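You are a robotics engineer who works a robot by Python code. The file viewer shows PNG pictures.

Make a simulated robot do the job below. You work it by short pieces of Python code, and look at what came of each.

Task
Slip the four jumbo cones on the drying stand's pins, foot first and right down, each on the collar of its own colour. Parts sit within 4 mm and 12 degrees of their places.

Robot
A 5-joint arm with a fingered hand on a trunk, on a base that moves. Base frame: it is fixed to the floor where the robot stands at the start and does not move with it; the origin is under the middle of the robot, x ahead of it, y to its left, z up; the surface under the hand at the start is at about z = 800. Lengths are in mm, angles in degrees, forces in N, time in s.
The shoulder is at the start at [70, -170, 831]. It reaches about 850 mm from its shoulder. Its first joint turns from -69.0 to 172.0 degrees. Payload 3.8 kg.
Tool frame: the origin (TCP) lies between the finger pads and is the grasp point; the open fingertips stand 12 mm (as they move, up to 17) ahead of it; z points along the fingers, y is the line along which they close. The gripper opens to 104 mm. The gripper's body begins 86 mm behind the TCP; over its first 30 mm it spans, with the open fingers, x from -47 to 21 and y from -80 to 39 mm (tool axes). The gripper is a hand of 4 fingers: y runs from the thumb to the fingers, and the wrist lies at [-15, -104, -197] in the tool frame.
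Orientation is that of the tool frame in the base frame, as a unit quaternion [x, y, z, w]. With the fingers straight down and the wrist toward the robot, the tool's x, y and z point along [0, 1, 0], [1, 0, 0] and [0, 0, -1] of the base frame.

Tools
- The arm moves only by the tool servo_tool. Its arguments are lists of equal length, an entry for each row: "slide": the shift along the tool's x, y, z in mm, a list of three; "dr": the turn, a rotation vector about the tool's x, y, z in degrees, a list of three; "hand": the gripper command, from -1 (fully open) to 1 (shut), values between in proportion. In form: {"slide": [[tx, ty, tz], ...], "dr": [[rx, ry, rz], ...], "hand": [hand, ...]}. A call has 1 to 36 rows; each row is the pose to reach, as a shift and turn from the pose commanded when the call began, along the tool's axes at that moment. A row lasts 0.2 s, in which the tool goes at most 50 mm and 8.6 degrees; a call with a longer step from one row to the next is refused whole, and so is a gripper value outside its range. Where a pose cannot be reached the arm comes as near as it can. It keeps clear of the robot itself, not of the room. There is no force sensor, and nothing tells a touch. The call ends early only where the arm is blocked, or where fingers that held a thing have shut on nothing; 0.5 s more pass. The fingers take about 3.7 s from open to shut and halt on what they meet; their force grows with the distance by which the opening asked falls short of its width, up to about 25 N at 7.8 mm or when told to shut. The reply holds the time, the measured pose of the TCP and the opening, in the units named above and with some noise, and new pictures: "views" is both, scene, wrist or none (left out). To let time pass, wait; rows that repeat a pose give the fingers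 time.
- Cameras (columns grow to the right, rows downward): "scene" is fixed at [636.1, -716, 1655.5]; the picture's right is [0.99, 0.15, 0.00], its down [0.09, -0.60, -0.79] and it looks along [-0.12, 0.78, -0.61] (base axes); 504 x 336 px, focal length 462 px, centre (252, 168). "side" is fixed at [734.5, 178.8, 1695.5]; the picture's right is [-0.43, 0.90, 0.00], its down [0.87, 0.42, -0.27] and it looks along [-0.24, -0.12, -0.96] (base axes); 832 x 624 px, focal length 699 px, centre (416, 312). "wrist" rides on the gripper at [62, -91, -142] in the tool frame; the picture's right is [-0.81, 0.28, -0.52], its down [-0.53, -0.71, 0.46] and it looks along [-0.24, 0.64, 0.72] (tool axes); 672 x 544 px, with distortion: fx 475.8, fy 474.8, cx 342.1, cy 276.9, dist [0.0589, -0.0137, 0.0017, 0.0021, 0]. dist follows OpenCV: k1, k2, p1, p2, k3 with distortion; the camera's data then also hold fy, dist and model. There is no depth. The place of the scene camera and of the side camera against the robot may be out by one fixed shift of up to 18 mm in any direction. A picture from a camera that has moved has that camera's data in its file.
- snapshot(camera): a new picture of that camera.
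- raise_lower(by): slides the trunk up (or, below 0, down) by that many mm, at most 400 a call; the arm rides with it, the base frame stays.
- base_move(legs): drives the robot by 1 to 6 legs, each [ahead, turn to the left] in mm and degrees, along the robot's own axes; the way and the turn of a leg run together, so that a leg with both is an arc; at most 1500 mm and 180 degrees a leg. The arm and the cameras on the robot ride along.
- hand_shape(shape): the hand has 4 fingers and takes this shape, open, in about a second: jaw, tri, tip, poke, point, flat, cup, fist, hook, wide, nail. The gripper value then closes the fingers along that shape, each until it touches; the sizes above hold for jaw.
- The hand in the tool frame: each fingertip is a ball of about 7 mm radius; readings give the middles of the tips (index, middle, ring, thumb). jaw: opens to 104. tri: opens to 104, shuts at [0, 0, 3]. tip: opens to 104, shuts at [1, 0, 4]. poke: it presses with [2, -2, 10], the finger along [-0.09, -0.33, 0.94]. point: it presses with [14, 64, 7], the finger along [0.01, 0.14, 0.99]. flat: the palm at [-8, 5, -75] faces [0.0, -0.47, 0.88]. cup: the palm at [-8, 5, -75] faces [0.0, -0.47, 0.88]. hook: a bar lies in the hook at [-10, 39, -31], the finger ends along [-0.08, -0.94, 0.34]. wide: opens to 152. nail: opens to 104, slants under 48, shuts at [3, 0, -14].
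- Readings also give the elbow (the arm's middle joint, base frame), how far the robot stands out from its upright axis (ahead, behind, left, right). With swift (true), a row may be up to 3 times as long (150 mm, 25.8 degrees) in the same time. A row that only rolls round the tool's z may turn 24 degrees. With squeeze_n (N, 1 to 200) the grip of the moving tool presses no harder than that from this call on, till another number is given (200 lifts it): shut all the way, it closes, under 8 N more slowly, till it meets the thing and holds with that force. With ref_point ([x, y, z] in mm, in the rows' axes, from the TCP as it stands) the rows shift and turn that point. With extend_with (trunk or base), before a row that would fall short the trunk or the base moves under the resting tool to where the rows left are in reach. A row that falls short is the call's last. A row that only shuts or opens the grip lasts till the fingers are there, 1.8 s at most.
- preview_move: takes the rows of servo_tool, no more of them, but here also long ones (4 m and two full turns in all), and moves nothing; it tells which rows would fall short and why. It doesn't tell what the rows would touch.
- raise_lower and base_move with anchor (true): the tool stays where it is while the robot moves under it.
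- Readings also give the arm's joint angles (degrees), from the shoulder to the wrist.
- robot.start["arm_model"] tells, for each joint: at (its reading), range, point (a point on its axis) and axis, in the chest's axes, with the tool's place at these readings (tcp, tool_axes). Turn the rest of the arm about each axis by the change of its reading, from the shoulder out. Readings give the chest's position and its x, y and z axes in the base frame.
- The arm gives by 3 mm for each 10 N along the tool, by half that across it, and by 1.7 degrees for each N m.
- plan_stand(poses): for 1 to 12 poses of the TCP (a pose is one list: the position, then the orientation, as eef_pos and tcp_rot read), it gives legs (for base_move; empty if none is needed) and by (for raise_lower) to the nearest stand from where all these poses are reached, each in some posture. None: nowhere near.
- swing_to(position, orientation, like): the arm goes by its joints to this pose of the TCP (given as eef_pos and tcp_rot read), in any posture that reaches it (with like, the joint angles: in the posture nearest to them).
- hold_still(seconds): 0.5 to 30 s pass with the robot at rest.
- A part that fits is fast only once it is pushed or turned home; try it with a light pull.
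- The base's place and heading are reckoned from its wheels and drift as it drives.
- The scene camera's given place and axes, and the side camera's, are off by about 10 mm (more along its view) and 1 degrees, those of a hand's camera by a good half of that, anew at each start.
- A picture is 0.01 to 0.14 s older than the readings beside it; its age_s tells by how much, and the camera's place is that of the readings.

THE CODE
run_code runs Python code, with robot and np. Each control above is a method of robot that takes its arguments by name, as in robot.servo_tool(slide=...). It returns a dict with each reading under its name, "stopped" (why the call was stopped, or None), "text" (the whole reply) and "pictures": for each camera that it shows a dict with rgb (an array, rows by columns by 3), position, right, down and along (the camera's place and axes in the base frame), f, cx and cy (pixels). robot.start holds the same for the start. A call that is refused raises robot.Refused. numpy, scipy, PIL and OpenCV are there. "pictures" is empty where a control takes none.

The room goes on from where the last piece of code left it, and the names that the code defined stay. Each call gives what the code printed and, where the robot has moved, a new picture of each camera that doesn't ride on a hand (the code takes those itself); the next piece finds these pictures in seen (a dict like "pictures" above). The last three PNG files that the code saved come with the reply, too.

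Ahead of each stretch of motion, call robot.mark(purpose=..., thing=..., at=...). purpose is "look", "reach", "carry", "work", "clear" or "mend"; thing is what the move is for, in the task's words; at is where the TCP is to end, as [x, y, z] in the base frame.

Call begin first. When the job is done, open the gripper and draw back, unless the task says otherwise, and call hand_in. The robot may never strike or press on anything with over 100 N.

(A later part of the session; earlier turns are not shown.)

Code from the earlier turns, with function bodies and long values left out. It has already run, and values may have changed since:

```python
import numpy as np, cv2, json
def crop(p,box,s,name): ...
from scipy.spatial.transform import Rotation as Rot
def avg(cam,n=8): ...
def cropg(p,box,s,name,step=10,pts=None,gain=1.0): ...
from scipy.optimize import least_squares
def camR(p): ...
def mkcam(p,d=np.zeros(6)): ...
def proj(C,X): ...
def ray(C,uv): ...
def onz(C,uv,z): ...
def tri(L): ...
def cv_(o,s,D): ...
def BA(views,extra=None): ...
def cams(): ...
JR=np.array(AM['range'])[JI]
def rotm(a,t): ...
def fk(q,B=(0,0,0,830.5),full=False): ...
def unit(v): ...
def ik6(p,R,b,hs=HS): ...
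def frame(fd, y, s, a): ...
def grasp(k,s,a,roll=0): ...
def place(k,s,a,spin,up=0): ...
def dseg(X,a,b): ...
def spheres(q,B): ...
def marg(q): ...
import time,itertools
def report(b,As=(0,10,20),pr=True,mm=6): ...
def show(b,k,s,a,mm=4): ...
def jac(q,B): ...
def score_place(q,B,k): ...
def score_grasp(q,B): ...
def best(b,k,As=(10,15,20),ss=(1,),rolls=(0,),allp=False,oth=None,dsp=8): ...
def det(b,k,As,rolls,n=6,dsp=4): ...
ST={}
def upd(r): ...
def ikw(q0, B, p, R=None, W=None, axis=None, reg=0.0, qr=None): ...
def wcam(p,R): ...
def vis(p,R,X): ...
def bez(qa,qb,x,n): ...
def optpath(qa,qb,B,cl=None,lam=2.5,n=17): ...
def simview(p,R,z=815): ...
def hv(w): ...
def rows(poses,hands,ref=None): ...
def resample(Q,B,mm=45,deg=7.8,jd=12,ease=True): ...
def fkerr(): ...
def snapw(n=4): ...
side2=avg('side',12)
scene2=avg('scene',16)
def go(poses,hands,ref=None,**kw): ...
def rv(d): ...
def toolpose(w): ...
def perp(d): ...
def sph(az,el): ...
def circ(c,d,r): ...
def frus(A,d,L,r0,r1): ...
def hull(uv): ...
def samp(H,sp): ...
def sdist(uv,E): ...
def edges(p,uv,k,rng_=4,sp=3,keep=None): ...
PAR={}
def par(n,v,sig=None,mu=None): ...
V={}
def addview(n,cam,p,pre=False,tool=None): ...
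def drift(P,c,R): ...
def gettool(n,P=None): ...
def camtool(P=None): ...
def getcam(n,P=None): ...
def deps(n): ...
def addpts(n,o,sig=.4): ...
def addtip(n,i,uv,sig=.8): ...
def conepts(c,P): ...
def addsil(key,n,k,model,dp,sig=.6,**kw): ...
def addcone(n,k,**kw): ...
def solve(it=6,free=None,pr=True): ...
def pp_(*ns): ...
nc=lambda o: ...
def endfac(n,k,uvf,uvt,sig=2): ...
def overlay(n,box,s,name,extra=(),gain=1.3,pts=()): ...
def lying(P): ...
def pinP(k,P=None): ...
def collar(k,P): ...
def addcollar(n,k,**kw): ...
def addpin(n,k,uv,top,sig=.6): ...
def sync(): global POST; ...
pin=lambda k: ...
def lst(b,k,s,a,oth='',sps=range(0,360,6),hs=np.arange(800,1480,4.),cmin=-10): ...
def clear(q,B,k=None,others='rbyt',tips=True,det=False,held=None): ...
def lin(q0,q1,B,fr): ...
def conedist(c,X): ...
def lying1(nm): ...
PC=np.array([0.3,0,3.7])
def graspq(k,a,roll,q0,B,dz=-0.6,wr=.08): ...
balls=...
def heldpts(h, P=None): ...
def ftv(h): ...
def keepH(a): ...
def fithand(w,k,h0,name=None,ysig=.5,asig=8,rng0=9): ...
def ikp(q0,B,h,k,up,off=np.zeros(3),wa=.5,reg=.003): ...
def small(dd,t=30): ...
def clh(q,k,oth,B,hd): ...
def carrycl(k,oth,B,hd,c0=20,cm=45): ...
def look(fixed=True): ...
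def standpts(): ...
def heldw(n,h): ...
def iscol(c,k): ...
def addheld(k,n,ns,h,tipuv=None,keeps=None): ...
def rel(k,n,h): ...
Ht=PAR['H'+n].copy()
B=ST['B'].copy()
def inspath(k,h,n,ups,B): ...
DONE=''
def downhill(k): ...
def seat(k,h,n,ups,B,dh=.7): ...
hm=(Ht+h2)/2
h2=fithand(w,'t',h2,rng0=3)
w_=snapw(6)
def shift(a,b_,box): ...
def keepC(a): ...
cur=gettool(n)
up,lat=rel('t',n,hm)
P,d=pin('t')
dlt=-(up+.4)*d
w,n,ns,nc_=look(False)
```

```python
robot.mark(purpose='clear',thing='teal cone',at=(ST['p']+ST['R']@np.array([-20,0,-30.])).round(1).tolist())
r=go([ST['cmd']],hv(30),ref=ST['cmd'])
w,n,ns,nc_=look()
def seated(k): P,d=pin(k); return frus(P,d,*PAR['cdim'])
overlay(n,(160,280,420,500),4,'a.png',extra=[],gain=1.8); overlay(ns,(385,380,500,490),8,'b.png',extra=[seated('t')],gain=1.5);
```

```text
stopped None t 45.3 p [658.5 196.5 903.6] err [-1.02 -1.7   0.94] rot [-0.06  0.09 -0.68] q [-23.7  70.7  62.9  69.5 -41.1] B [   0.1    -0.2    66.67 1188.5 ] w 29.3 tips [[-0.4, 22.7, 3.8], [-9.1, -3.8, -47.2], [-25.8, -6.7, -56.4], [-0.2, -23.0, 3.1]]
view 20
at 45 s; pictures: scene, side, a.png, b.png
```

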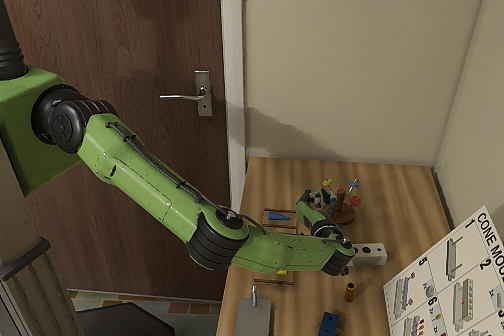

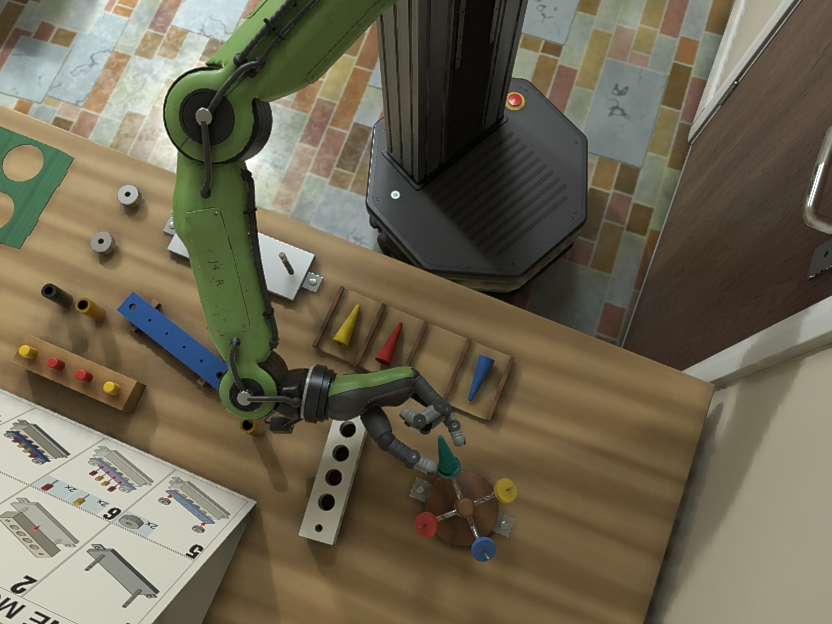

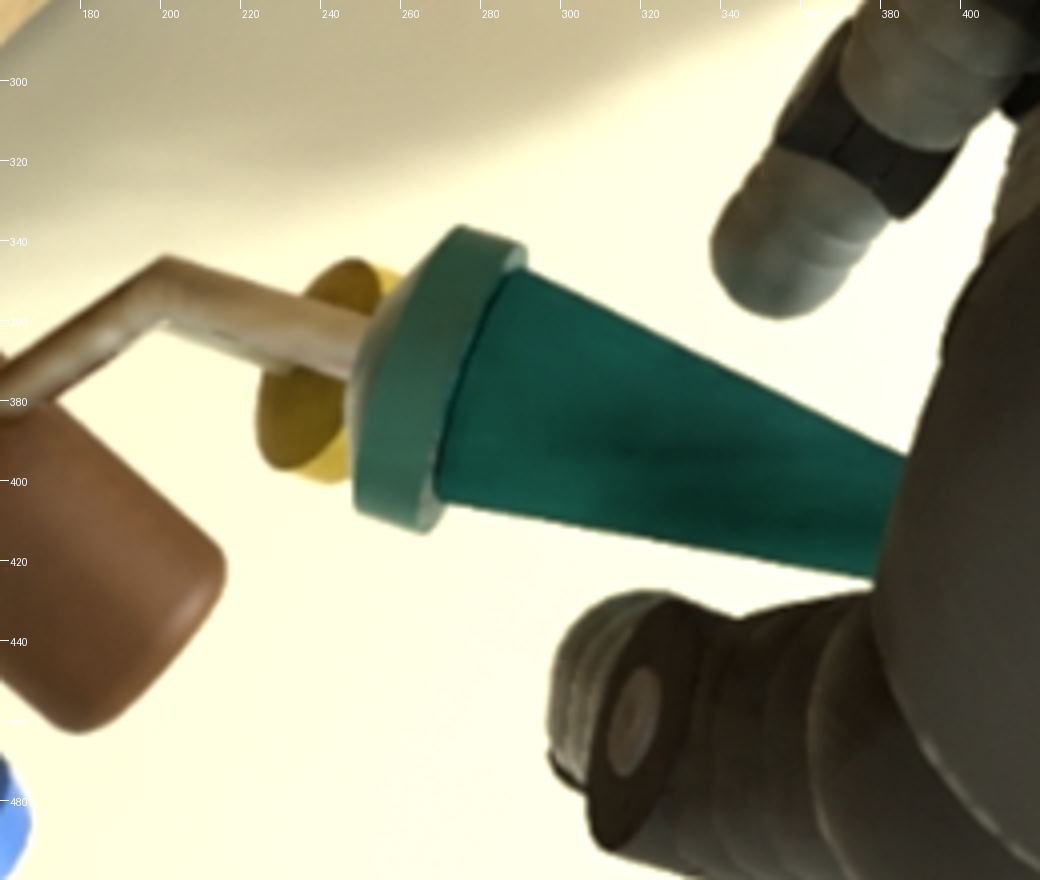

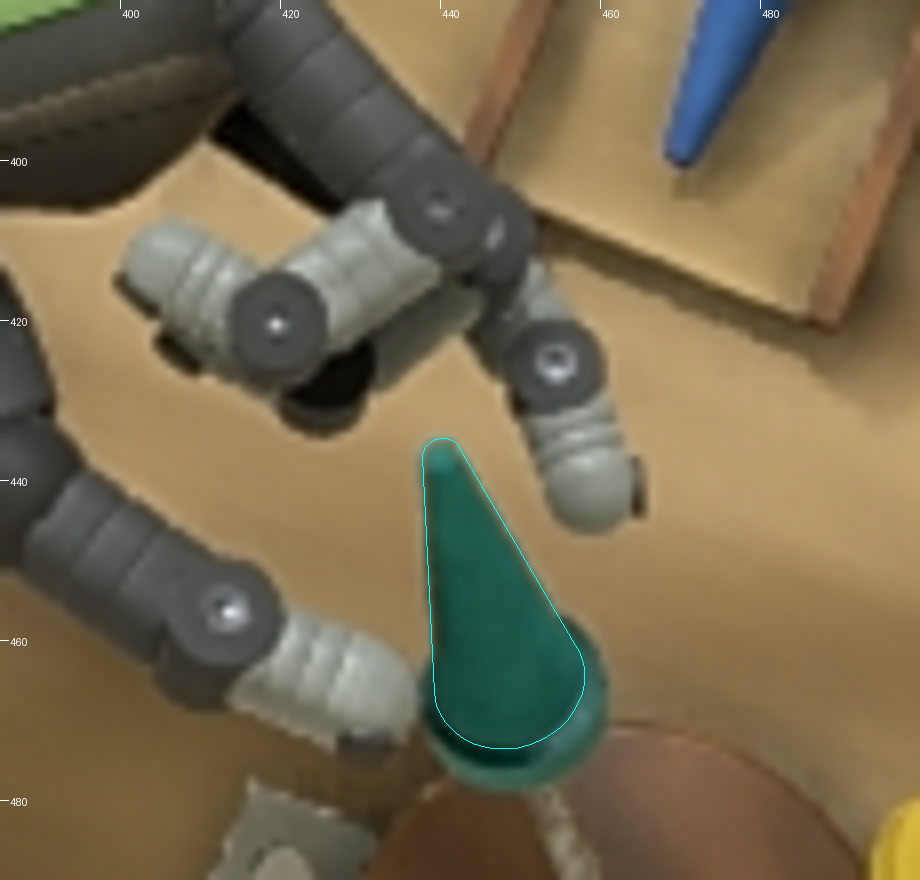

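```python
DONE='t'; sync(); b=tuple(ST['B'][:3]); GD=19
def graspT(k,a,ro=0): p,R=grasp(k,1,a,ro); return p-R@PC,R
def place(k,s,a,spin,up=0):
    P,d=pin(k); y=unit(np.cross([0,0,1],d)); y=rotm(d,np.radians(spin))@y; R=frame(-d,y,s,a)
    return P+(GD+1+up)*d-R@PC,R
HS5=np.arange(1000,1487,3.)
for a in(14,18,22,26):
    for ro in(-3,0,3): print('b',a,ro,[(q.round(0),round(h)) for q,h in ik6(*graspT('b',a,ro),b,HS5)])
for a in(16,22): lst(b,'b',1,a,'t',cmin=8,sps=range(0,360,4),hs=HS5)
for k in 'ry':
  for a in(4,8,12,16,20):
    print(k,a,[(ro,q.round(0).tolist(),round(h)) for ro in(0,5) for q,h in ik6(*graspT(k,a,ro),b,HS5)])
```

```text
b 14 -3 [(array([-50., 102.,  88.,  35.,  95.]), 1179)]
b 14 0 [(array([-52., 105.,  88.,  35.,  97.]), 1180)]
b 14 3 [(array([-53., 108.,  87.,  35.,  99.]), 1182)]
b 18 -3 [(array([-49., 102.,  85.,  41.,  98.]), 1163)]
b 18 0 [(array([-51., 105.,  85.,  41., 100.]), 1165)]
b 18 3 [(array([-52., 108.,  85.,  41., 102.]), 1166)]
b 22 -3 [(array([-48., 103.,  83.,  47., 101.]), 1146)]
b 22 0 [(array([-50., 105.,  83.,  47., 103.]), 1147)]
b 22 3 [(array([-51., 108.,  82.,  47., 105.]), 1149)]
b 26 -3 [(array([-47., 103.,  81.,  53., 105.]), 1126)]
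b 26 0 [(array([-48., 105.,  80.,  52., 107.]), 1128)]
b 26 3 [(array([-50., 108.,  80.,  52., 108.]), 1129)]
  a16 sp296 [ 29.  38.  86. -79. -53.] h1168 m30 pe5 spn2 spu0 {} [573. 256. 961.]
  a16 sp300 [ 22.  35.  77. -63. -50.] h1269 m45 pe5 spn2 spu1 {} [577. 245. 964.]
  a16 sp304 [ 20.  32.  64. -47. -51.] h1353 m54 pe5 spn2 spu1 {} [582. 234. 967.]
  a16 sp308 [ 27.  27.  35. -22. -56.] h1447 m26 pe8 spn2 spu1 {} [587. 223. 969.]
  a16 sp316 [-63. 132.  85. -21.  69.] h1226 m-0 pe8 spn3 spu3 {} [601. 201. 974.]
  a16 sp320 [-56. 127.  87. -16.  62.] h1199 m7 pe10 spn4 spu3 {} [608. 192. 975.]
  a16 sp324 [-51. 123.  87. -11.  56.] h1181 m11 pe11 spn5 spu4 {} [617. 182. 976.]
  a16 sp328 [-47. 120.  86.  -5.  51.] h1168 m15 pe12 spn6 spu4 {} [625. 173. 976.]
  a16 sp332 [-44. 117.  85.   1.  47.] h1157 m18 pe12 spn7 spu3 {} [635. 165. 976.]
  a16 sp336 [-41. 115.  83.   7.  44.] h1146 m21 pe11 spn6 spu2 {} [645. 157. 976.]
  a16 sp340 [-39. 113.  81.  13.  42.] h1135 m23 pe10 spn6 spu0 {} [655. 149. 975.]
  a16 sp344 [-37. 112.  78.  20.  40.] h1121 m26 pe8 spn5 spu1 {} [666. 143. 973.]
  a16 sp348 [-35. 112.  75.  27.  39.] h1103 m27 pe7 spn4 spu2 {'cy': 25} [677. 137. 972.]
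  a16 sp352 [-33. 112.  72.  35.  39.] h1078 m27 pe6 spn4 spu2 {'cy': 25} [688. 132. 970.]
  a16 sp356 [-30. 113.  67.  44.  40.] h1039 m26 pe5 spn3 spu3 {'cy': 25} [700. 127. 967.]
  a22 sp296 [ 28.  35.  76. -72. -49.] h1244 m37 pe5 spn2 spu0 {} [577. 263. 975.]
  a22 sp300 [ 25.  32.  63. -55. -48.] h1339 m53 pe5 spn2 spu1 {} [581. 251. 979.]
  a22 sp304 [ 29.  28.  40. -34. -52.] h1427 m31 pe7 spn2 spu1 {} [586. 240. 982.]
  a22 sp320 [-60. 129.  81.  -9.  68.] h1217 m3 pe9 spn4 spu3 {} [613. 198. 990.]
  a22 sp324 [-55. 126.  82.  -4.  63.] h1197 m8 pe9 spn4 spu3 {} [621. 188. 990.]
  a22 sp328 [-51. 123.  81.   2.  58.] h1181 m12 pe10 spn5 spu3 {} [630. 179. 991.]
  a22 sp332 [-48. 121.  80.   7.  55.] h1166 m15 pe9 spn5 spu2 {} [639. 170. 991.]
  a22 sp336 [-45. 119.  78.  13.  51.] h1152 m18 pe9 spn5 spu1 {} [649. 162. 991.]
  a22 sp340 [-43. 117.  76.  20.  49.] h1136 m20 pe8 spn4 spu0 {} [660. 155. 990.]
  a22 sp344 [-40. 116.  74.  27.  47.] h1117 m22 pe7 spn4 spu1 {} [670. 148. 988.]
  a22 sp348 [-38. 116.  70.  34.  46.] h1093 m24 pe6 spn4 spu2 {} [682. 143. 987.]
  a22 sp352 [-35. 117.  66.  43.  46.] h1059 m23 pe6 spn4 spu3 {} [693. 137. 984.]
r 4 [(0, [2.0, 28.0, 68.0, -98.0, 150.0], 1416), (5, [4.0, 26.0, 54.0, -82.0, 150.0], 1473)]
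r 8 [(0, [-2.0, 30.0, 80.0, -104.0, 153.0], 1377), (5, [-1.0, 27.0, 69.0, -90.0, 154.0], 1435)]
r 12 [(0, [-5.0, 33.0, 90.0, -111.0, 156.0], 1336), (5, [-6.0, 30.0, 81.0, -97.0, 158.0], 1393)]
r 16 [(5, [-9.0, 33.0, 92.0, -104.0, 161.0], 1349)]
r 20 [(5, [-11.0, 35.0, 101.0, -110.0, 164.0], 1306)]
y 4 []
y 8 [(0, [-4.0, 29.0, 63.0, -86.0, 153.0], 1457)]
y 12 [(0, [-10.0, 31.0, 75.0, -92.0, 158.0], 1421), (5, [-8.0, 29.0, 65.0, -79.0, 158.0], 1467)]
y 16 [(0, [-14.0, 34.0, 86.0, -98.0, 162.0], 1384), (5, [-13.0, 31.0, 78.0, -86.0, 163.0], 1428)]
y 20 [(0, [-17.0, 36.0, 95.0, -103.0, 165.0], 1347), (5, [-18.0, 34.0, 88.0, -92.0, 167.0], 1387)]
at 45 s; pictures: none, as the robot has not moved
```

```python
def Hnom(a): ft=ftv([0,0,0,a,0]); return np.r_[PC+[.7,-.3,.3]+20*ft,a,0]
B=ST['B'].copy()
for h_,a in((B[3],12),(1165,18),(1148,22)):
    B2=np.r_[B[:3],h_]; graspq('b',a,0,np.array([-51,105,85,41,100.]),B2)
    for da in(-4,0,4):
        q=np.array([-47,120,85,0,52.])
        for up in(0,28):
            q=ikp(q,B2,Hnom(a+da),'b',up); print('   ',a+da,up,q.round(0),np.round(ikp.err,2),small(clear(q,B2,'b',others='t',det=True),35))
```

```text
grasp q [-52.16 104.65  89.2   31.04  95.12] p [539.48 198.79 816.81] foot in tool [19.12 -0.01  6.87] ft [ 0.98 -0.    0.2 ] a 11.4 y up -0.2 clear 8.863244555866686
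    8 0 [-57. 128.  92. -29.  58.] [0. 0.] {'post': 33, 'cy': 19, 'conet': 34}
    8 28 [-53. 126.  90. -23.  55.] [0. 0.] {}
    12 0 [-55. 126.  90. -21.  58.] [0. 0.] {'post': 35, 'cy': 23, 'conet': 33}
    12 28 [-51. 125.  87. -14.  55.] [0. 0.] {}
    16 0 [-53. 125.  87. -13.  58.] [0. 0.] {'cy': 27, 'conet': 34}
    16 28 [-50. 124.  84.  -6.  56.] [0. 0.] {}
grasp q [-50.87 105.07  85.17  40.49  99.96] p [539.85 198.8  816.62] foot in tool [18.65 -0.    8.95] ft [ 0.95 -0.    0.3 ] a 17.7 y up -0.1 clear 8.453993199193746
    14 0 [-47. 119.  88.  -8.  50.] [0. 0.] {'cy': 24, 'conet': 28}
    14 28 [-44. 120.  84.  -1.  49.] [0. 0.] {}
    18 0 [-46. 119.  84.   1.  51.] [0. 0.] {'cy': 30, 'conet': 33}
    18 28 [-45. 121.  80.   7.  52.] [0. 0.] {}
    22 0 [-47. 120.  80.   8.  54.] [0. 0.] {'cy': 33}
    22 28 [-47. 122.  76.  13.  56.] [0. 0.] {}
grasp q [-49.86 105.34  82.8   46.2  103.14] p [540.07 198.81 816.49] foot in tool [18.24 -0.01 10.19] ft [ 0.93 -0.    0.37] a 21.7 y up -0.1 clear 6.1534007448785815
    18 0 [-43. 116.  82.   9.  47.] [0. 0.] {'cy': 29}
    18 28 [-42. 119.  78.  14.  49.] [0. 0.] {}
    22 0 [-44. 118.  78.  15.  51.] [0. 0.] {'cy': 32}
    22 28 [-44. 121.  74.  19.  53.] [0. 0.] {}
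    26 0 [-46. 121.  74.  20.  55.] [0. 0.] {'cy': 34}
    26 28 [-46. 123.  71.  24.  58.] [0. 0.] {}
at 45 s; pictures: none, as the robot has not moved
```

```python
pv=robot.preview_move(slide=[[0,0,0]],dr=[[0,0,0]],hand=[hv(30)]); print({k:v for k,v in pv.items() if k!='pictures'})
print(ST['p']+ST['tips']@ST['R'].T); print(ST['cmd'][0]+ST['tips']@ST['cmd'][1].T)
pv=robot.preview_move(slide=[[-1000,0,0]],dr=[[0,0,0]],hand=[hv(30)]); print(pv['text']); print(ST['p']+(ST['tips']+[-1000,0,0])@ST['R'].T)
```

```text
{'stopped': None, 'text': 'every row is in reach\nfingertips at the last pose, as now bent (base frame): [[640.0, 210.0, 898.0], [645.0, 152.0, 910.0], [642.0, 144.0, 926.0], [682.0, 194.0, 908.0]]', 'every row is in reach': '', 'fingertips at the last pose, as now bent (base frame)': [[640.0, 210.0, 898.0], [645.0, 152.0, 910.0], [642.0, 144.0, 926.0], [682.0, 194.0, 908.0]]}
[[638.88 207.77 899.37]
 [644.14 151.1  911.2 ]
 [640.14 141.98 927.71]
 [680.59 191.64 908.79]]
[[639.77 209.24 898.41]
 [645.69 152.63 910.19]
 [641.77 143.44 926.68]
 [681.66 193.6  907.88]]
would fall short: row 1 (row 1: the arm can't take that pose from this posture; short by 996.0 mm and 0.0 degrees; no clear posture reaches the last pose from here; with extend_with the robot looks for a place from which the rows are in reach)
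fingertips at the last pose, as now bent (base frame): [[421.0, 239.0, 1873.0], [427.0, 181.0, 1885.0], [424.0, 173.0, 1901.0], [463.0, 223.0, 1883.0]]
[[ 425.32  238.31 1875.82]
 [ 430.59  181.65 1887.65]
 [ 426.58  172.52 1904.17]
 [ 467.04  222.19 1885.24]]
at 45 s; pictures: scene, side
```

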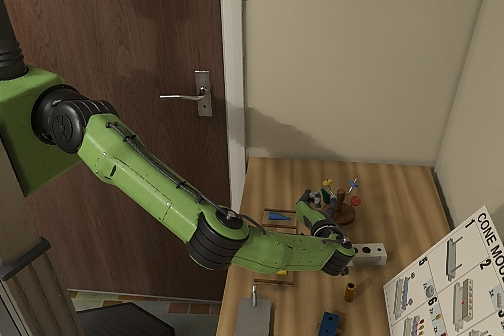

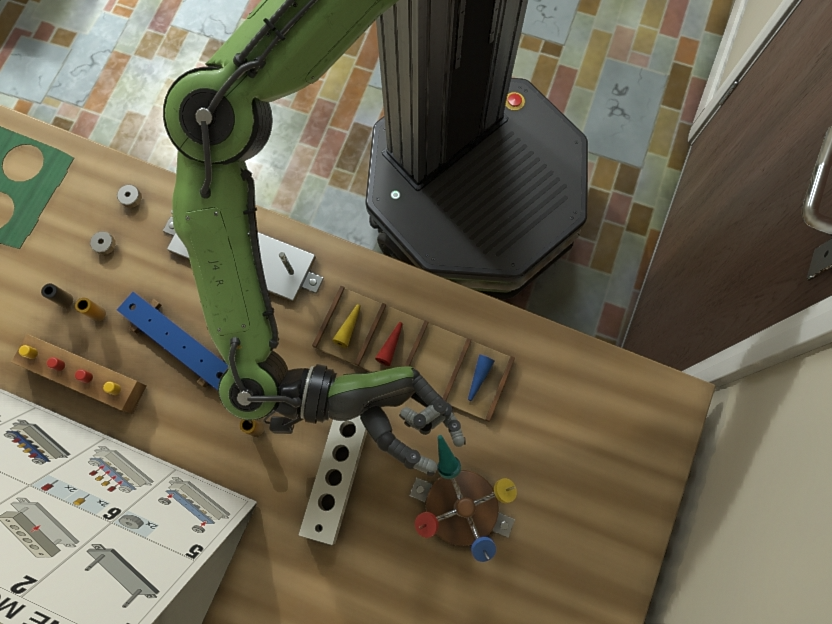

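```python
KEY='fingertips at the last pose, as now bent (base frame)'
def getcmd(pr=True):
    A=[];Bv=[]
    for s in([400,0,0],[-400,0,0],[0,400,0],[0,-400,0],[0,0,400],[0,0,-400]):
        pv=robot.preview_move(slide=[s],dr=[[0,0,0]],hand=[0]); A+=list(ST['tips']+s); Bv+=pv[KEY]
    A=np.array(A);Bv=np.array(Bv); R=Rot.align_vectors(Bv-Bv.mean(0),A-A.mean(0))[0].as_matrix(); p=Bv.mean(0)-R@A.mean(0)
    if pr:
        q=ikw(ST['q'],ST['B'],p,R,np.eye(3)*.05)
        print('cmd',p,'vs tracked',p-ST['cmd'][0],np.degrees(Rot.from_matrix(R@ST['cmd'][1].T).as_rotvec()),'meas-cmd',ST['p']-p,np.degrees(Rot.from_matrix(ST['R']@R.T).as_rotvec()),'off manifold',np.degrees(Rot.from_matrix(fk(q,ST['B'])[1]@R.T).as_rotvec()))
    ST['cmd']=(p,R); return p,R
t=time.time(); getcmd(); print(time.time()-t)
B=ST['B'].copy(); qa=ikw(ST['q'],B,*gettool(n),np.eye(3)); pa,Ra=fk(qa,B)
def retreat(qa,B,k,v):
    pa,Ra=fk(qa,B); P,d=pin(k); Q=[qa]
    for f in np.linspace(0,1,9)[1:]:
        Q.append(ikw(Q[-1],B,pa+Ra@np.array(v,float)*f,Ra,np.eye(3)*.1))
    return np.array(Q)
Q1=retreat(qa,B,'t',[-10,0,-32])
qg,pg,Rg=graspq('b',12,0,np.array([-51,105,85,41,100.]),B,dz=0.2)
qb=ikw(qg,B,pg+[8,0,26],Rg,np.eye(3)*.1)
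def transcl(k,B,c0=15,c1=15,cm=40):
    def f(q,t):
        dd=clear(q,B,None,others=DONE,det=True); 
        return min(c0+(cm-c0)*4*t,cm,c1+(cm-c1)*4*(1-t))-min(dd.values())
    return f
x=optpath(Q1[-1],qb,B,cl=transcl('b',B)); Q2=bez(Q1[-1],qb,x,150)
QP=np.vstack([Q1[[1,3,5,8]],resample(Q2,B,mm=30,deg=7.8,ease=False)])
for q in QP: print(q.round(0),fk(q,B)[0].round(0),small(clear(q,B,None,others=DONE,det=True),35))
print(robot.preview_move(**rows([fk(q,B) for q in QP],0,ST['cmd']))['text'])
```

```text
cmd [659.64 198.29 902.2 ] vs tracked [ 0.13  0.09 -0.46] [-0.08 -0.18 -0.38] meas-cmd [-1.14 -1.79  1.4 ] [ 0.01  0.27 -0.3 ] off manifold [-0.2  -0.07 -0.83]
3.1061134338378906
grasp q [-52.08 104.59  89.06  31.4   95.22] p [539.5  198.79 817.6 ] foot in tool [18.85 -0.01  7.7 ] ft [ 0.98 -0.    0.2 ] a 11.6 y up -0.2 clear 9.692673926210205
[-24.  71.  62.  71. -41.] [657. 193. 904.] {'table': 34, 'block': 25, 'tube': 26, 'ct': 7, 'conet': 4}
[-24.  71.  61.  74. -41.] [654. 186. 906.] {'table': 35, 'block': 30, 'tube': 23, 'ct': 12, 'conet': 6}
[-25.  71.  60.  77. -42.] [650. 179. 908.] {'tube': 17, 'ct': 19, 'conet': 10}
[-25.  71.  58.  81. -42.] [645. 167. 911.] {'tube': 10, 'ct': 29, 'conet': 18}
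[-27.  72.  60.  82. -36.] [633. 167. 904.] {'table': 32, 'tube': 16, 'ct': 26, 'conet': 18}
[-28.  73.  61.  82. -29.] [620. 167. 899.] {'table': 30, 'tube': 25, 'ct': 29, 'conet': 22}
[-30.  74.  63.  82. -22.] [607. 167. 896.] {'table': 32, 'tube': 33, 'ct': 34, 'conet': 30}
[-32.  76.  65.  81. -15.] [596. 169. 894.] {}
[-33.  78.  68.  81.  -8.] [584. 172. 894.] {}
[-34.  80.  70.  79.  -1.] [573. 175. 894.] {}
[-36.  83.  72.  78.   6.] [563. 178. 894.] {}
[-37.  85.  74.  76.  13.] [554. 182. 895.] {}
[-38.  88.  76.  74.  20.] [546. 186. 895.] {}
[-39.  91.  78.  72.  28.] [539. 190. 894.] {}
[-40.  93.  80.  69.  35.] [533. 194. 893.] {}
[-42.  96.  81.  66.  42.] [529. 197. 891.] {}
[-43.  98.  82.  63.  50.] [526. 199. 887.] {}
[-44. 100.  83.  60.  57.] [525. 201. 883.] {}
[-45. 102.  84.  57.  64.] [525. 203. 878.] {}
[-46. 103.  84.  54.  71.] [527. 204. 873.] {'lyb': 32, 'conet': 32}
[-47. 104.  85.  51.  78.] [530. 204. 866.] {'lyb': 28, 'conet': 27}
[-48. 105.  84.  48.  84.] [535. 203. 859.] {'tray': 31, 'lyb': 23, 'conet': 22}
[-50. 105.  84.  45.  91.] [541. 201. 852.] {'tray': 25, 'lyb': 19, 'conet': 15}
[-51. 105.  84.  42.  97.] [548. 199. 844.] {'table': 31, 'tray': 19, 'lyb': 15, 'ct': 32, 'conet': 8}
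every row is in reach
fingertips at the last pose, as now bent (base frame): [[544.0, 222.0, 841.0], [575.0, 197.0, 885.0], [593.0, 195.0, 886.0], [548.0, 176.0, 841.0]]
at 45 s; pictures: scene, side
```

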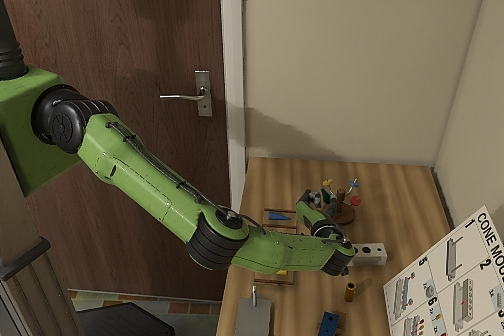

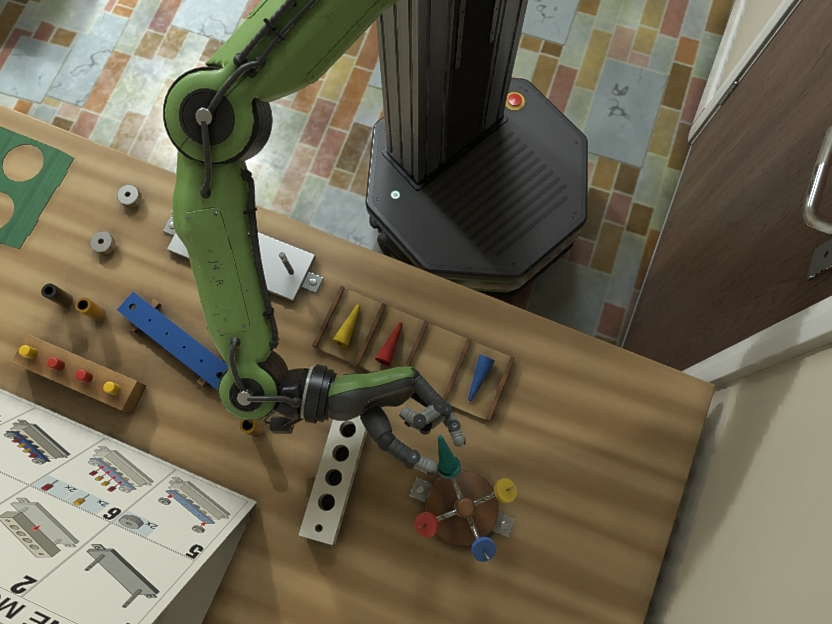

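```python
print(small(clear(qg,B,None,others=DONE,det=True),45))
Wt=np.diag([.1,.25,.1])
qb=ikw(qg,B,pg+[-5,0,20],Rg,Wt); print(qb,np.degrees(Rot.from_matrix(fk(qb,B)[1]@Rg.T).as_rotvec()),small(clear(qb,B,None,others=DONE,det=True),45))
Q1=retreat(qa,B,'t',[-16,0,-26])
x=optpath(Q1[-1],qb,B,cl=transcl('b',B,cm=42)); Q2=bez(Q1[-1],qb,x,150)
QP=np.vstack([Q1[[1,3,5,8]],resample(Q2,B,mm=30,deg=7.8)])
for q in QP: print(q.round(0),fk(q,B)[0].round(0),small(clear(q,B,None,others=DONE,det=True),35))
print(robot.preview_move(**rows([fk(q,B) for q in QP],0,ST['cmd']))['text'])
```

```text
{'table': 5, 'tray': -7, 'lyb': 2, 'ct': 39, 'conet': 21}
[-50.82 105.17  86.38  40.56  91.65] [2.61 2.23 7.01] {'table': 24, 'tray': 12, 'lyb': 9, 'conet': 19}
[-24.  71.  62.  71. -41.] [657. 194. 905.] {'block': 25, 'tube': 27, 'ct': 7, 'conet': 4}
[-24.  71.  61.  74. -41.] [654. 188. 908.] {'block': 29, 'tube': 25, 'ct': 12, 'conet': 5}
[-24.  72.  60.  77. -41.] [651. 182. 912.] {'block': 34, 'tube': 22, 'ct': 18, 'conet': 7}
[-25.  72.  58.  81. -41.] [646. 173. 917.] {'tube': 17, 'ct': 28, 'conet': 13}
[-26.  72.  59.  80. -38.] [641. 171. 910.] {'tube': 15, 'ct': 24, 'conet': 13}
[-28.  73.  61.  80. -32.] [632. 168. 898.] {'table': 32, 'tube': 18, 'ct': 23, 'conet': 18}
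[-30.  74.  62.  79. -26.] [622. 166. 889.] {'table': 30, 'tube': 25, 'ct': 27, 'conet': 27}
[-32.  75.  64.  78. -19.] [612. 166. 883.] {'table': 31, 'ct': 33}
[-33.  77.  66.  77. -12.] [603. 167. 880.] {}
[-35.  79.  68.  76.  -5.] [594. 170. 879.] {}
[-36.  81.  70.  75.   2.] [585. 174. 881.] {}
[-37.  84.  72.  74.  10.] [577. 179. 884.] {}
[-37.  86.  74.  72.  18.] [568. 186. 888.] {}
[-38.  89.  76.  70.  26.] [561. 192. 892.] {}
[-39.  92.  78.  68.  34.] [554. 198. 895.] {}
[-39.  95.  79.  66.  42.] [548. 203. 897.] {}
[-40.  97.  81.  63.  49.] [543. 208. 897.] {}
[-41.  99.  82.  60.  57.] [539. 211. 895.] {}
[-42. 101.  83.  57.  64.] [536. 213. 890.] {}
[-44. 103.  84.  53.  71.] [534. 214. 883.] {'conet': 34}
[-46. 104.  85.  50.  77.] [533. 212. 872.] {'lyb': 32, 'conet': 29}
[-48. 105.  86.  46.  83.] [533. 208. 860.] {'tray': 32, 'lyb': 22, 'conet': 23}
[-50. 105.  86.  42.  89.] [534. 203. 845.] {'table': 31, 'tray': 19, 'lyb': 12, 'conet': 20}
[-51. 105.  86.  41.  92.] [535. 199. 838.] {'table': 24, 'tray': 12, 'lyb': 9, 'conet': 19}
every row is in reach
fingertips at the last pose, as now bent (base frame): [[529.0, 222.0, 835.0], [560.0, 197.0, 879.0], [578.0, 197.0, 881.0], [537.0, 176.0, 834.0]]
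at 45 s; pictures: scene, side
```

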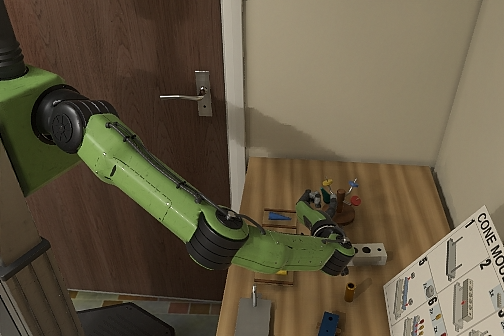

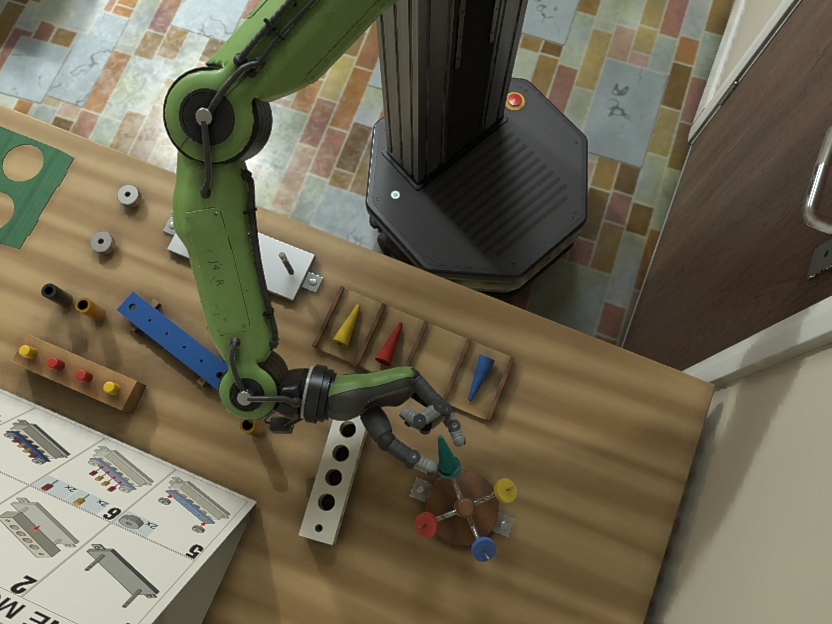

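```python
from scipy.special import comb
def bz(qa,qb,x,n):
    t=np.linspace(0,1,n)[:,None]; m=len(x)//5; Q=qa+(qb-qa)*t
    for i in range(m): Q=Q+comb(m+1,i+1)*t**(i+1)*(1-t)**(m-i)*x[5*i:5*i+5]
    return Q
def plan(qa,qb,B,cf,cm=30,sl=(110,110),lam=2.0,m=4,n=21,acc=5,x0=None,wc=3):
    ca,cb=cf(qa),cf(qb); ks=list(ca); ca=np.array([ca[k] for k in ks]); cb=np.array([cb[k] for k in ks]); T=np.linspace(0,1,n)
    cmv=np.array([70 if k in('wall','poster') else cm for k in ks])
    req=np.minimum(cmv,np.minimum(ca+sl[0]*T[:,None],cb+sl[1]*(1-T[:,None])))
    def f(x):
        Q=bz(qa,qb,x,n); P=np.array([fk(q,B)[0] for q in Q]); C=np.array([list(cf(q).values()) for q in Q[1:-1]])
        return np.concatenate([np.diff(P,axis=0).ravel(),acc*np.diff(P,2,axis=0).ravel(),lam*np.diff(Q,axis=0).ravel(),acc*lam*np.diff(Q,2,axis=0).ravel(),20*np.maximum(0,JR[:,0]+5-Q).ravel(),20*np.maximum(0,Q-JR[:,1]+5).ravel(),wc*np.maximum(0,req[1:-1]-C).ravel()])
    x=least_squares(f,np.zeros(5*m) if x0 is None else x0,max_nfev=25,ftol=1e-3,x_scale=10).x
    return bz(qa,qb,x,200)
def showpath(QP,B,cf,t=32,st=1):
    for q in QP[::st]: print(q.round(0),fk(q,B)[0].round(0),small(cf(q),t))
    print(len(QP),robot.preview_move(**rows([fk(q,B) for q in QP[:36]],0,ST['cmd']))['text'].split('\n')[0])
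cf=lambda q:clear(q,B,None,others=DONE,det=True)
t=time.time()
Q1=retreat(qa,B,'t',[-5,0,-22]); Q2=plan(Q1[-1],qb,B,cf,sl=(70,130)); print(time.time()-t)
QP=np.vstack([Q1[[1,4,8]],resample(Q2,B,mm=30,deg=7.8)]); showpath(QP,B,cf)
```

```text
1.9713339805603027
[-24.  71.  62.  71. -41.] [657. 195. 903.] {'block': 24, 'tube': 26, 'ct': 6, 'conet': 4}
[-24.  71.  61.  74. -41.] [654. 187. 905.] {'block': 29, 'tube': 23, 'ct': 11, 'conet': 6}
[-25.  71.  59.  77. -42.] [650. 177. 907.] {'tube': 16, 'ct': 19, 'conet': 11}
[-26.  72.  60.  78. -39.] [644. 174. 906.] {'tube': 16, 'ct': 20, 'conet': 11}
[-28.  73.  61.  80. -32.] [633. 171. 903.] {'tube': 19, 'ct': 22, 'conet': 14}
[-29.  75.  62.  81. -25.] [623. 168. 901.] {'tube': 24, 'ct': 26, 'conet': 20}
[-31.  77.  63.  81. -19.] [613. 166. 899.] {'conet': 27}
[-33.  78.  64.  81. -12.] [604. 165. 897.] {}
[-34.  80.  66.  81.  -5.] [595. 164. 895.] {}
[-35.  82.  67.  80.   2.] [587. 165. 893.] {}
[-37.  84.  69.  79.   9.] [579. 166. 891.] {}
[-38.  85.  70.  77.  17.] [571. 168. 889.] {}
[-39.  87.  72.  75.  24.] [564. 170. 886.] {}
[-40.  89.  74.  73.  31.] [558. 172. 884.] {}
[-41.  91.  75.  70.  38.] [552. 175. 881.] {}
[-42.  93.  77.  67.  46.] [547. 178. 877.] {}
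[-43.  95.  79.  64.  53.] [542. 181. 873.] {}
[-45.  97.  80.  60.  60.] [539. 184. 868.] {}
[-46.  98.  82.  56.  67.] [536. 187. 863.] {'tray': 31, 'lyb': 30, 'conet': 32}
[-47. 100.  83.  52.  74.] [534. 191. 856.] {'tray': 26, 'lyb': 24, 'conet': 28}
[-49. 102.  85.  48.  81.] [534. 194. 849.] {'tray': 21, 'lyb': 18, 'conet': 25}
[-50. 104.  86.  43.  88.] [534. 197. 842.] {'table': 27, 'tray': 15, 'lyb': 12, 'conet': 21}
[-51. 105.  86.  41.  92.] [535. 199. 838.] {'table': 24, 'tray': 12, 'lyb': 9, 'conet': 19}
23 every row is in reach
at 45 s; pictures: scene, side
```

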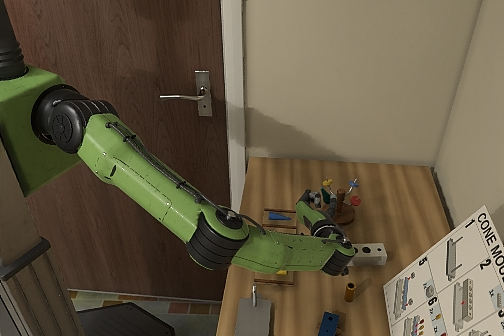

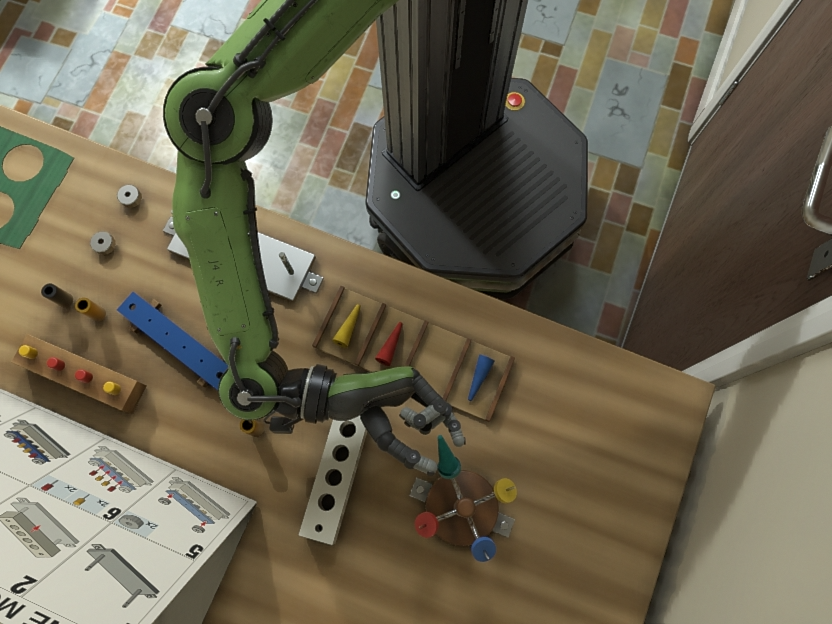

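```python
robot.mark(purpose='reach',thing='blue cone',at=pg.round(1).tolist())
r=go([fk(q,B) for q in QP],[hv(30)]*10+[hv(23)]*(len(QP)-10),ref=ST['cmd'])
w,n,ns,nc_=look()
print(addcone(n,'b',sp=6,rng_=5,keep=lambda a:a[0]<296 or (a[0]<360 and a[1]<408))); solve(3); print(addcone(n,'b',sp=6,rng_=2,keep=lambda a:a[0]<296 or (a[0]<360 and a[1]<408))); solve(2); sync(); pp_('Lb','n'+n,'ztray'); print(gettool(n)[0]-ST['cmd'][0])
overlay(n,(160,240,460,520),3.4,'a.png',extra=balls(n)); overlay(ns,(400,330,530,490),6,'b.png',extra=[seated('t')]+balls(n),gain=1.5);
```

```text
stopped None t 50.3 p [534.1 199.2 836.7] err [-0.42  0.38 -0.86] rot [-0.06  0.24 -0.1 ] q [-50.8 105.2  86.5  40.6  91.8] B [  -0.1    -0.3    66.66 1188.3 ] w 24.5 tips [[0.2, 18.3, 4.0], [-9.2, -2.7, -45.7], [-25.8, -6.7, -56.4], [0.3, -20.7, 3.0]]
view 21
22
step 0.039 worst [(('pt', 'wnm', 'sc'), np.float64(1.9)), (('sil', 'Ct', 'si'), np.float64(1.7)), (('tip', 1, 'w4'), np.float64(1.5)), (('pin', 'y', 1, 'sc'), np.float64(1.3)), ('lying', np.float64(1.3)), (('sil', 'Cy', 'w18'), np.float64(1.3)), (('pin', 'y', 1, 'si'), np.float64(1.2))]
21
step 0.063 worst [(('pt', 'wnm', 'sc'), np.float64(1.9)), (('sil', 'Ct', 'si'), np.float64(1.7)), (('tip', 1, 'w4'), np.float64(1.5)), (('pin', 'y', 1, 'sc'), np.float64(1.3)), ('lying', np.float64(1.3)), (('sil', 'Cy', 'w18'), np.float64(1.3)), (('pin', 'y', 1, 'si'), np.float64(1.2))]
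Lb [519.1  198.05 816.3    2.59  -7.14] +- [0.29 0.38 0.37 0.28 0.25]
nw21 [ 0.09 -0.52 -0.49 -0.01 -0.   -0.01] +- [0.23 0.3  0.42 0.1  0.1  0.1 ]
ztray [805.44] +- [0.4]
[-0.4   0.16 -1.12]
at 50 s; pictures: scene, side, a.png, b.png
```

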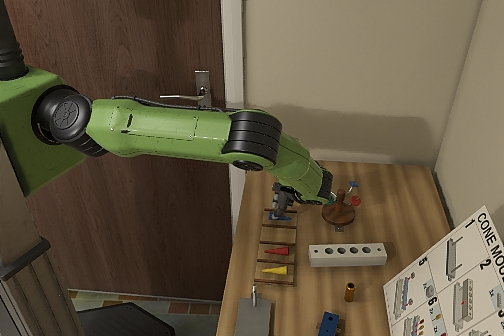

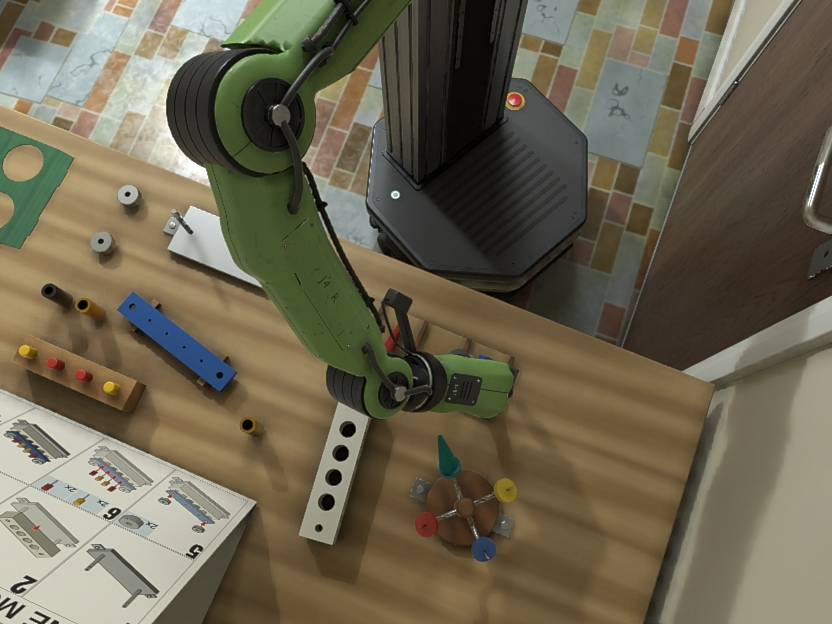

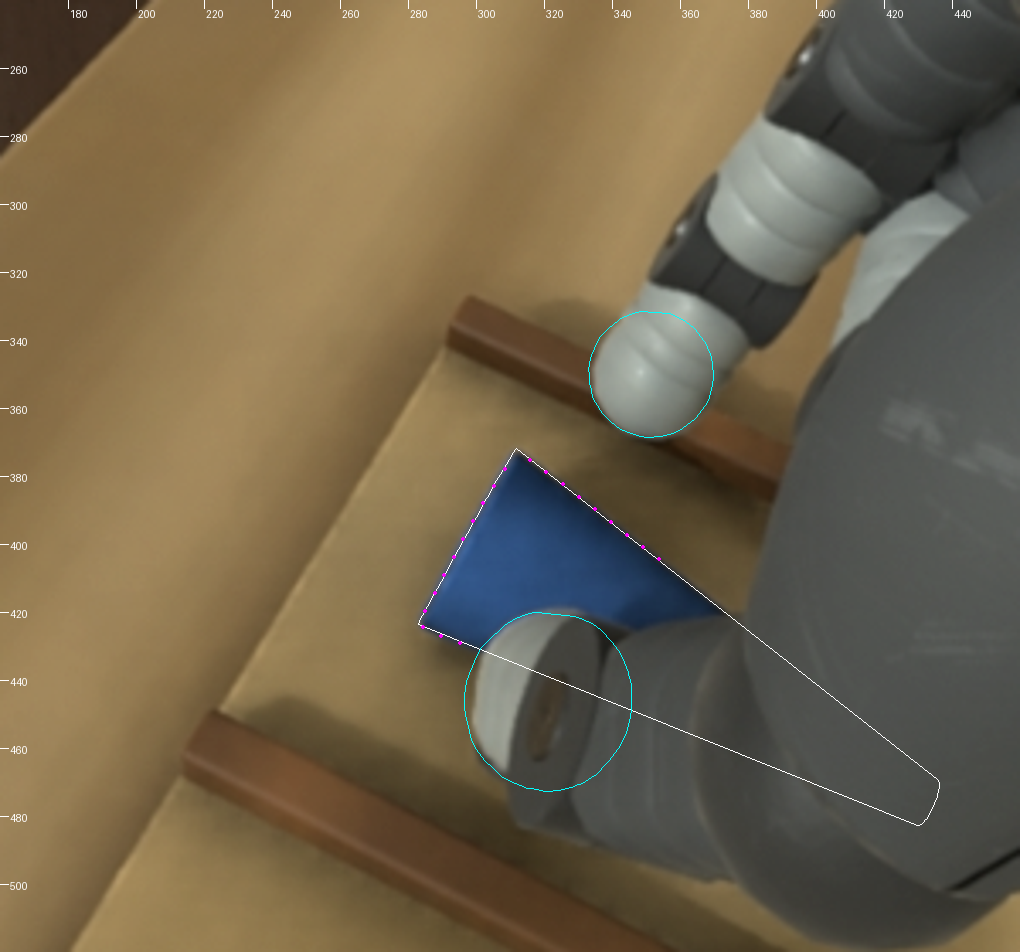

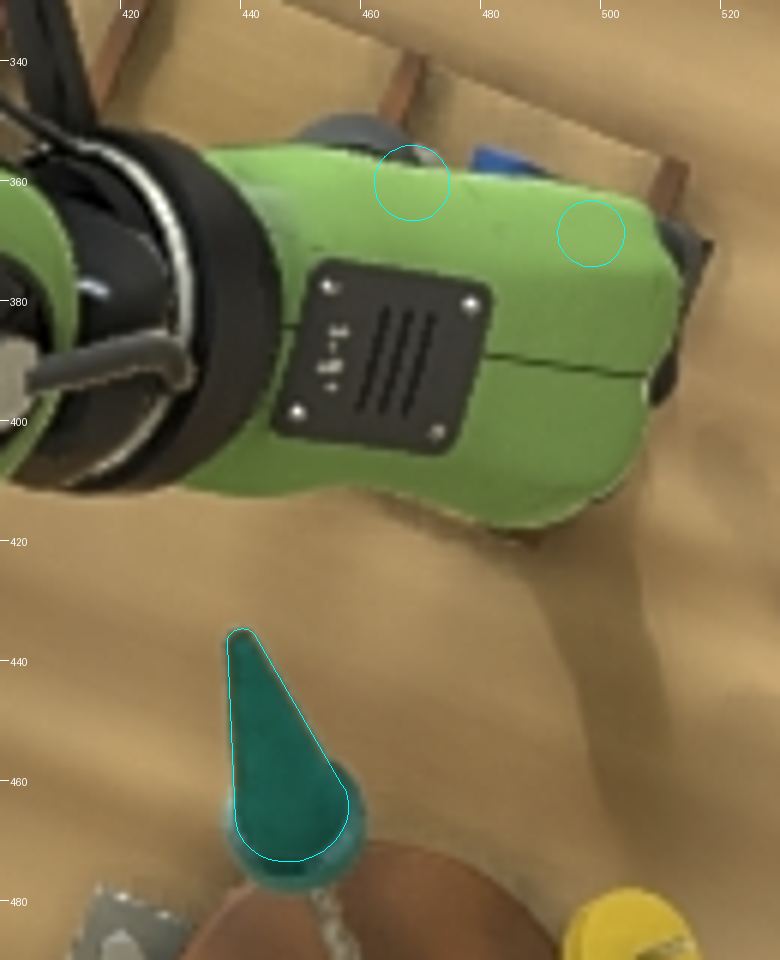

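```python
def descend(k,a,roll,n,B,dz=.6,wr=.08):
    qg,pg,Rg=graspq(k,a,roll,ST['q'],B,dz=dz,wr=wr); e=.5*(gettool(n)[0]-ST['cmd'][0]); qc=ikw(ST['q'],B,*ST['cmd'],np.eye(3))
    go([(p-e*f,R) for f,(p,R) in zip([.3,.6,1,1,1],lin(qc,qg,B,[.25,.55,.8,.94,1]))],hv(23),ref=ST['cmd'])
    w,n2,_,_=look(False)
    for rg in(5,2): addcone(n2,k,sp=6,rng_=rg,keep=lambda a:a[0]<300 or (a[0]<328 and a[1]<390)); solve(2,pr=False)
    p,R=gettool(n2); cd=[conedist(PAR['L'+k],p+R@t) for t in ST['tips'][[0,3]]]; print('at',p-pg,cd)
    overlay(n2,(230,280,430,480),4,'a.png',extra=balls(n2)); return qg,pg,Rg,cd
qg,pg,Rg,cd=descend('b',12,2,n,B)
if abs(cd[0][2]+cd[1][2])<=9:
    r=go([ST['cmd']],1,ref=ST['cmd'],squeeze_n=6)
    w,n,_,_=look(False); Hb=fithand(w,'b',Hnom(12),'b.png')
```

```text
grasp q [-53.14 106.61  88.65  31.82  96.84] p [539.41 199.09 817.94] foot in tool [18.7   0.02  8.15] ft [ 0.98 -0.    0.2 ] a 11.8 y up -2.1 clear 9.04333363669366
stopped None t 51.5 p [538.8 200.3 818.4] err [-0.81  1.29 -0.1 ] rot [-0.13  0.34  0.09] q [-53.1 106.9  88.6  32.3  97.1] B [  -0.3    -0.3    66.67 1187.8 ] w 24.9 tips [[0.8, 17.7, 4.4], [-9.2, -2.7, -45.7], [-25.8, -6.7, -56.4], [0.3, -20.7, 3.0]]
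view 22
at [-0.59  0.87  0.48] [(np.float64(17.6), np.float64(10.0), -1), (np.float64(18.5), np.float64(11.5), 7)]
stopped None t 52.8 p [539.1 200.  818.2] err [-0.51  0.99 -0.3 ] rot [-0.13  0.34  0.09] q [-53.1 106.8  88.5  32.2  97. ] B [   0.5    -0.4    66.66 1188.2 ] w 14.0 tips [[0.6, 13.6, 4.2], [-8.8, -2.5, -50.2], [-24.5, -6.3, -58.4], [-0.3, -12.7, 2.8]]
view 23
held [18.31 -0.16  7.33 10.93 -1.35] sd [0.2  0.26 0.47 0.75 0.46] n 51 rms 0.39 pinch at 18.6 axis-mid [-0.06 -0.17  0.31]
at 53 s; pictures: scene, side, a.png, b.png
```

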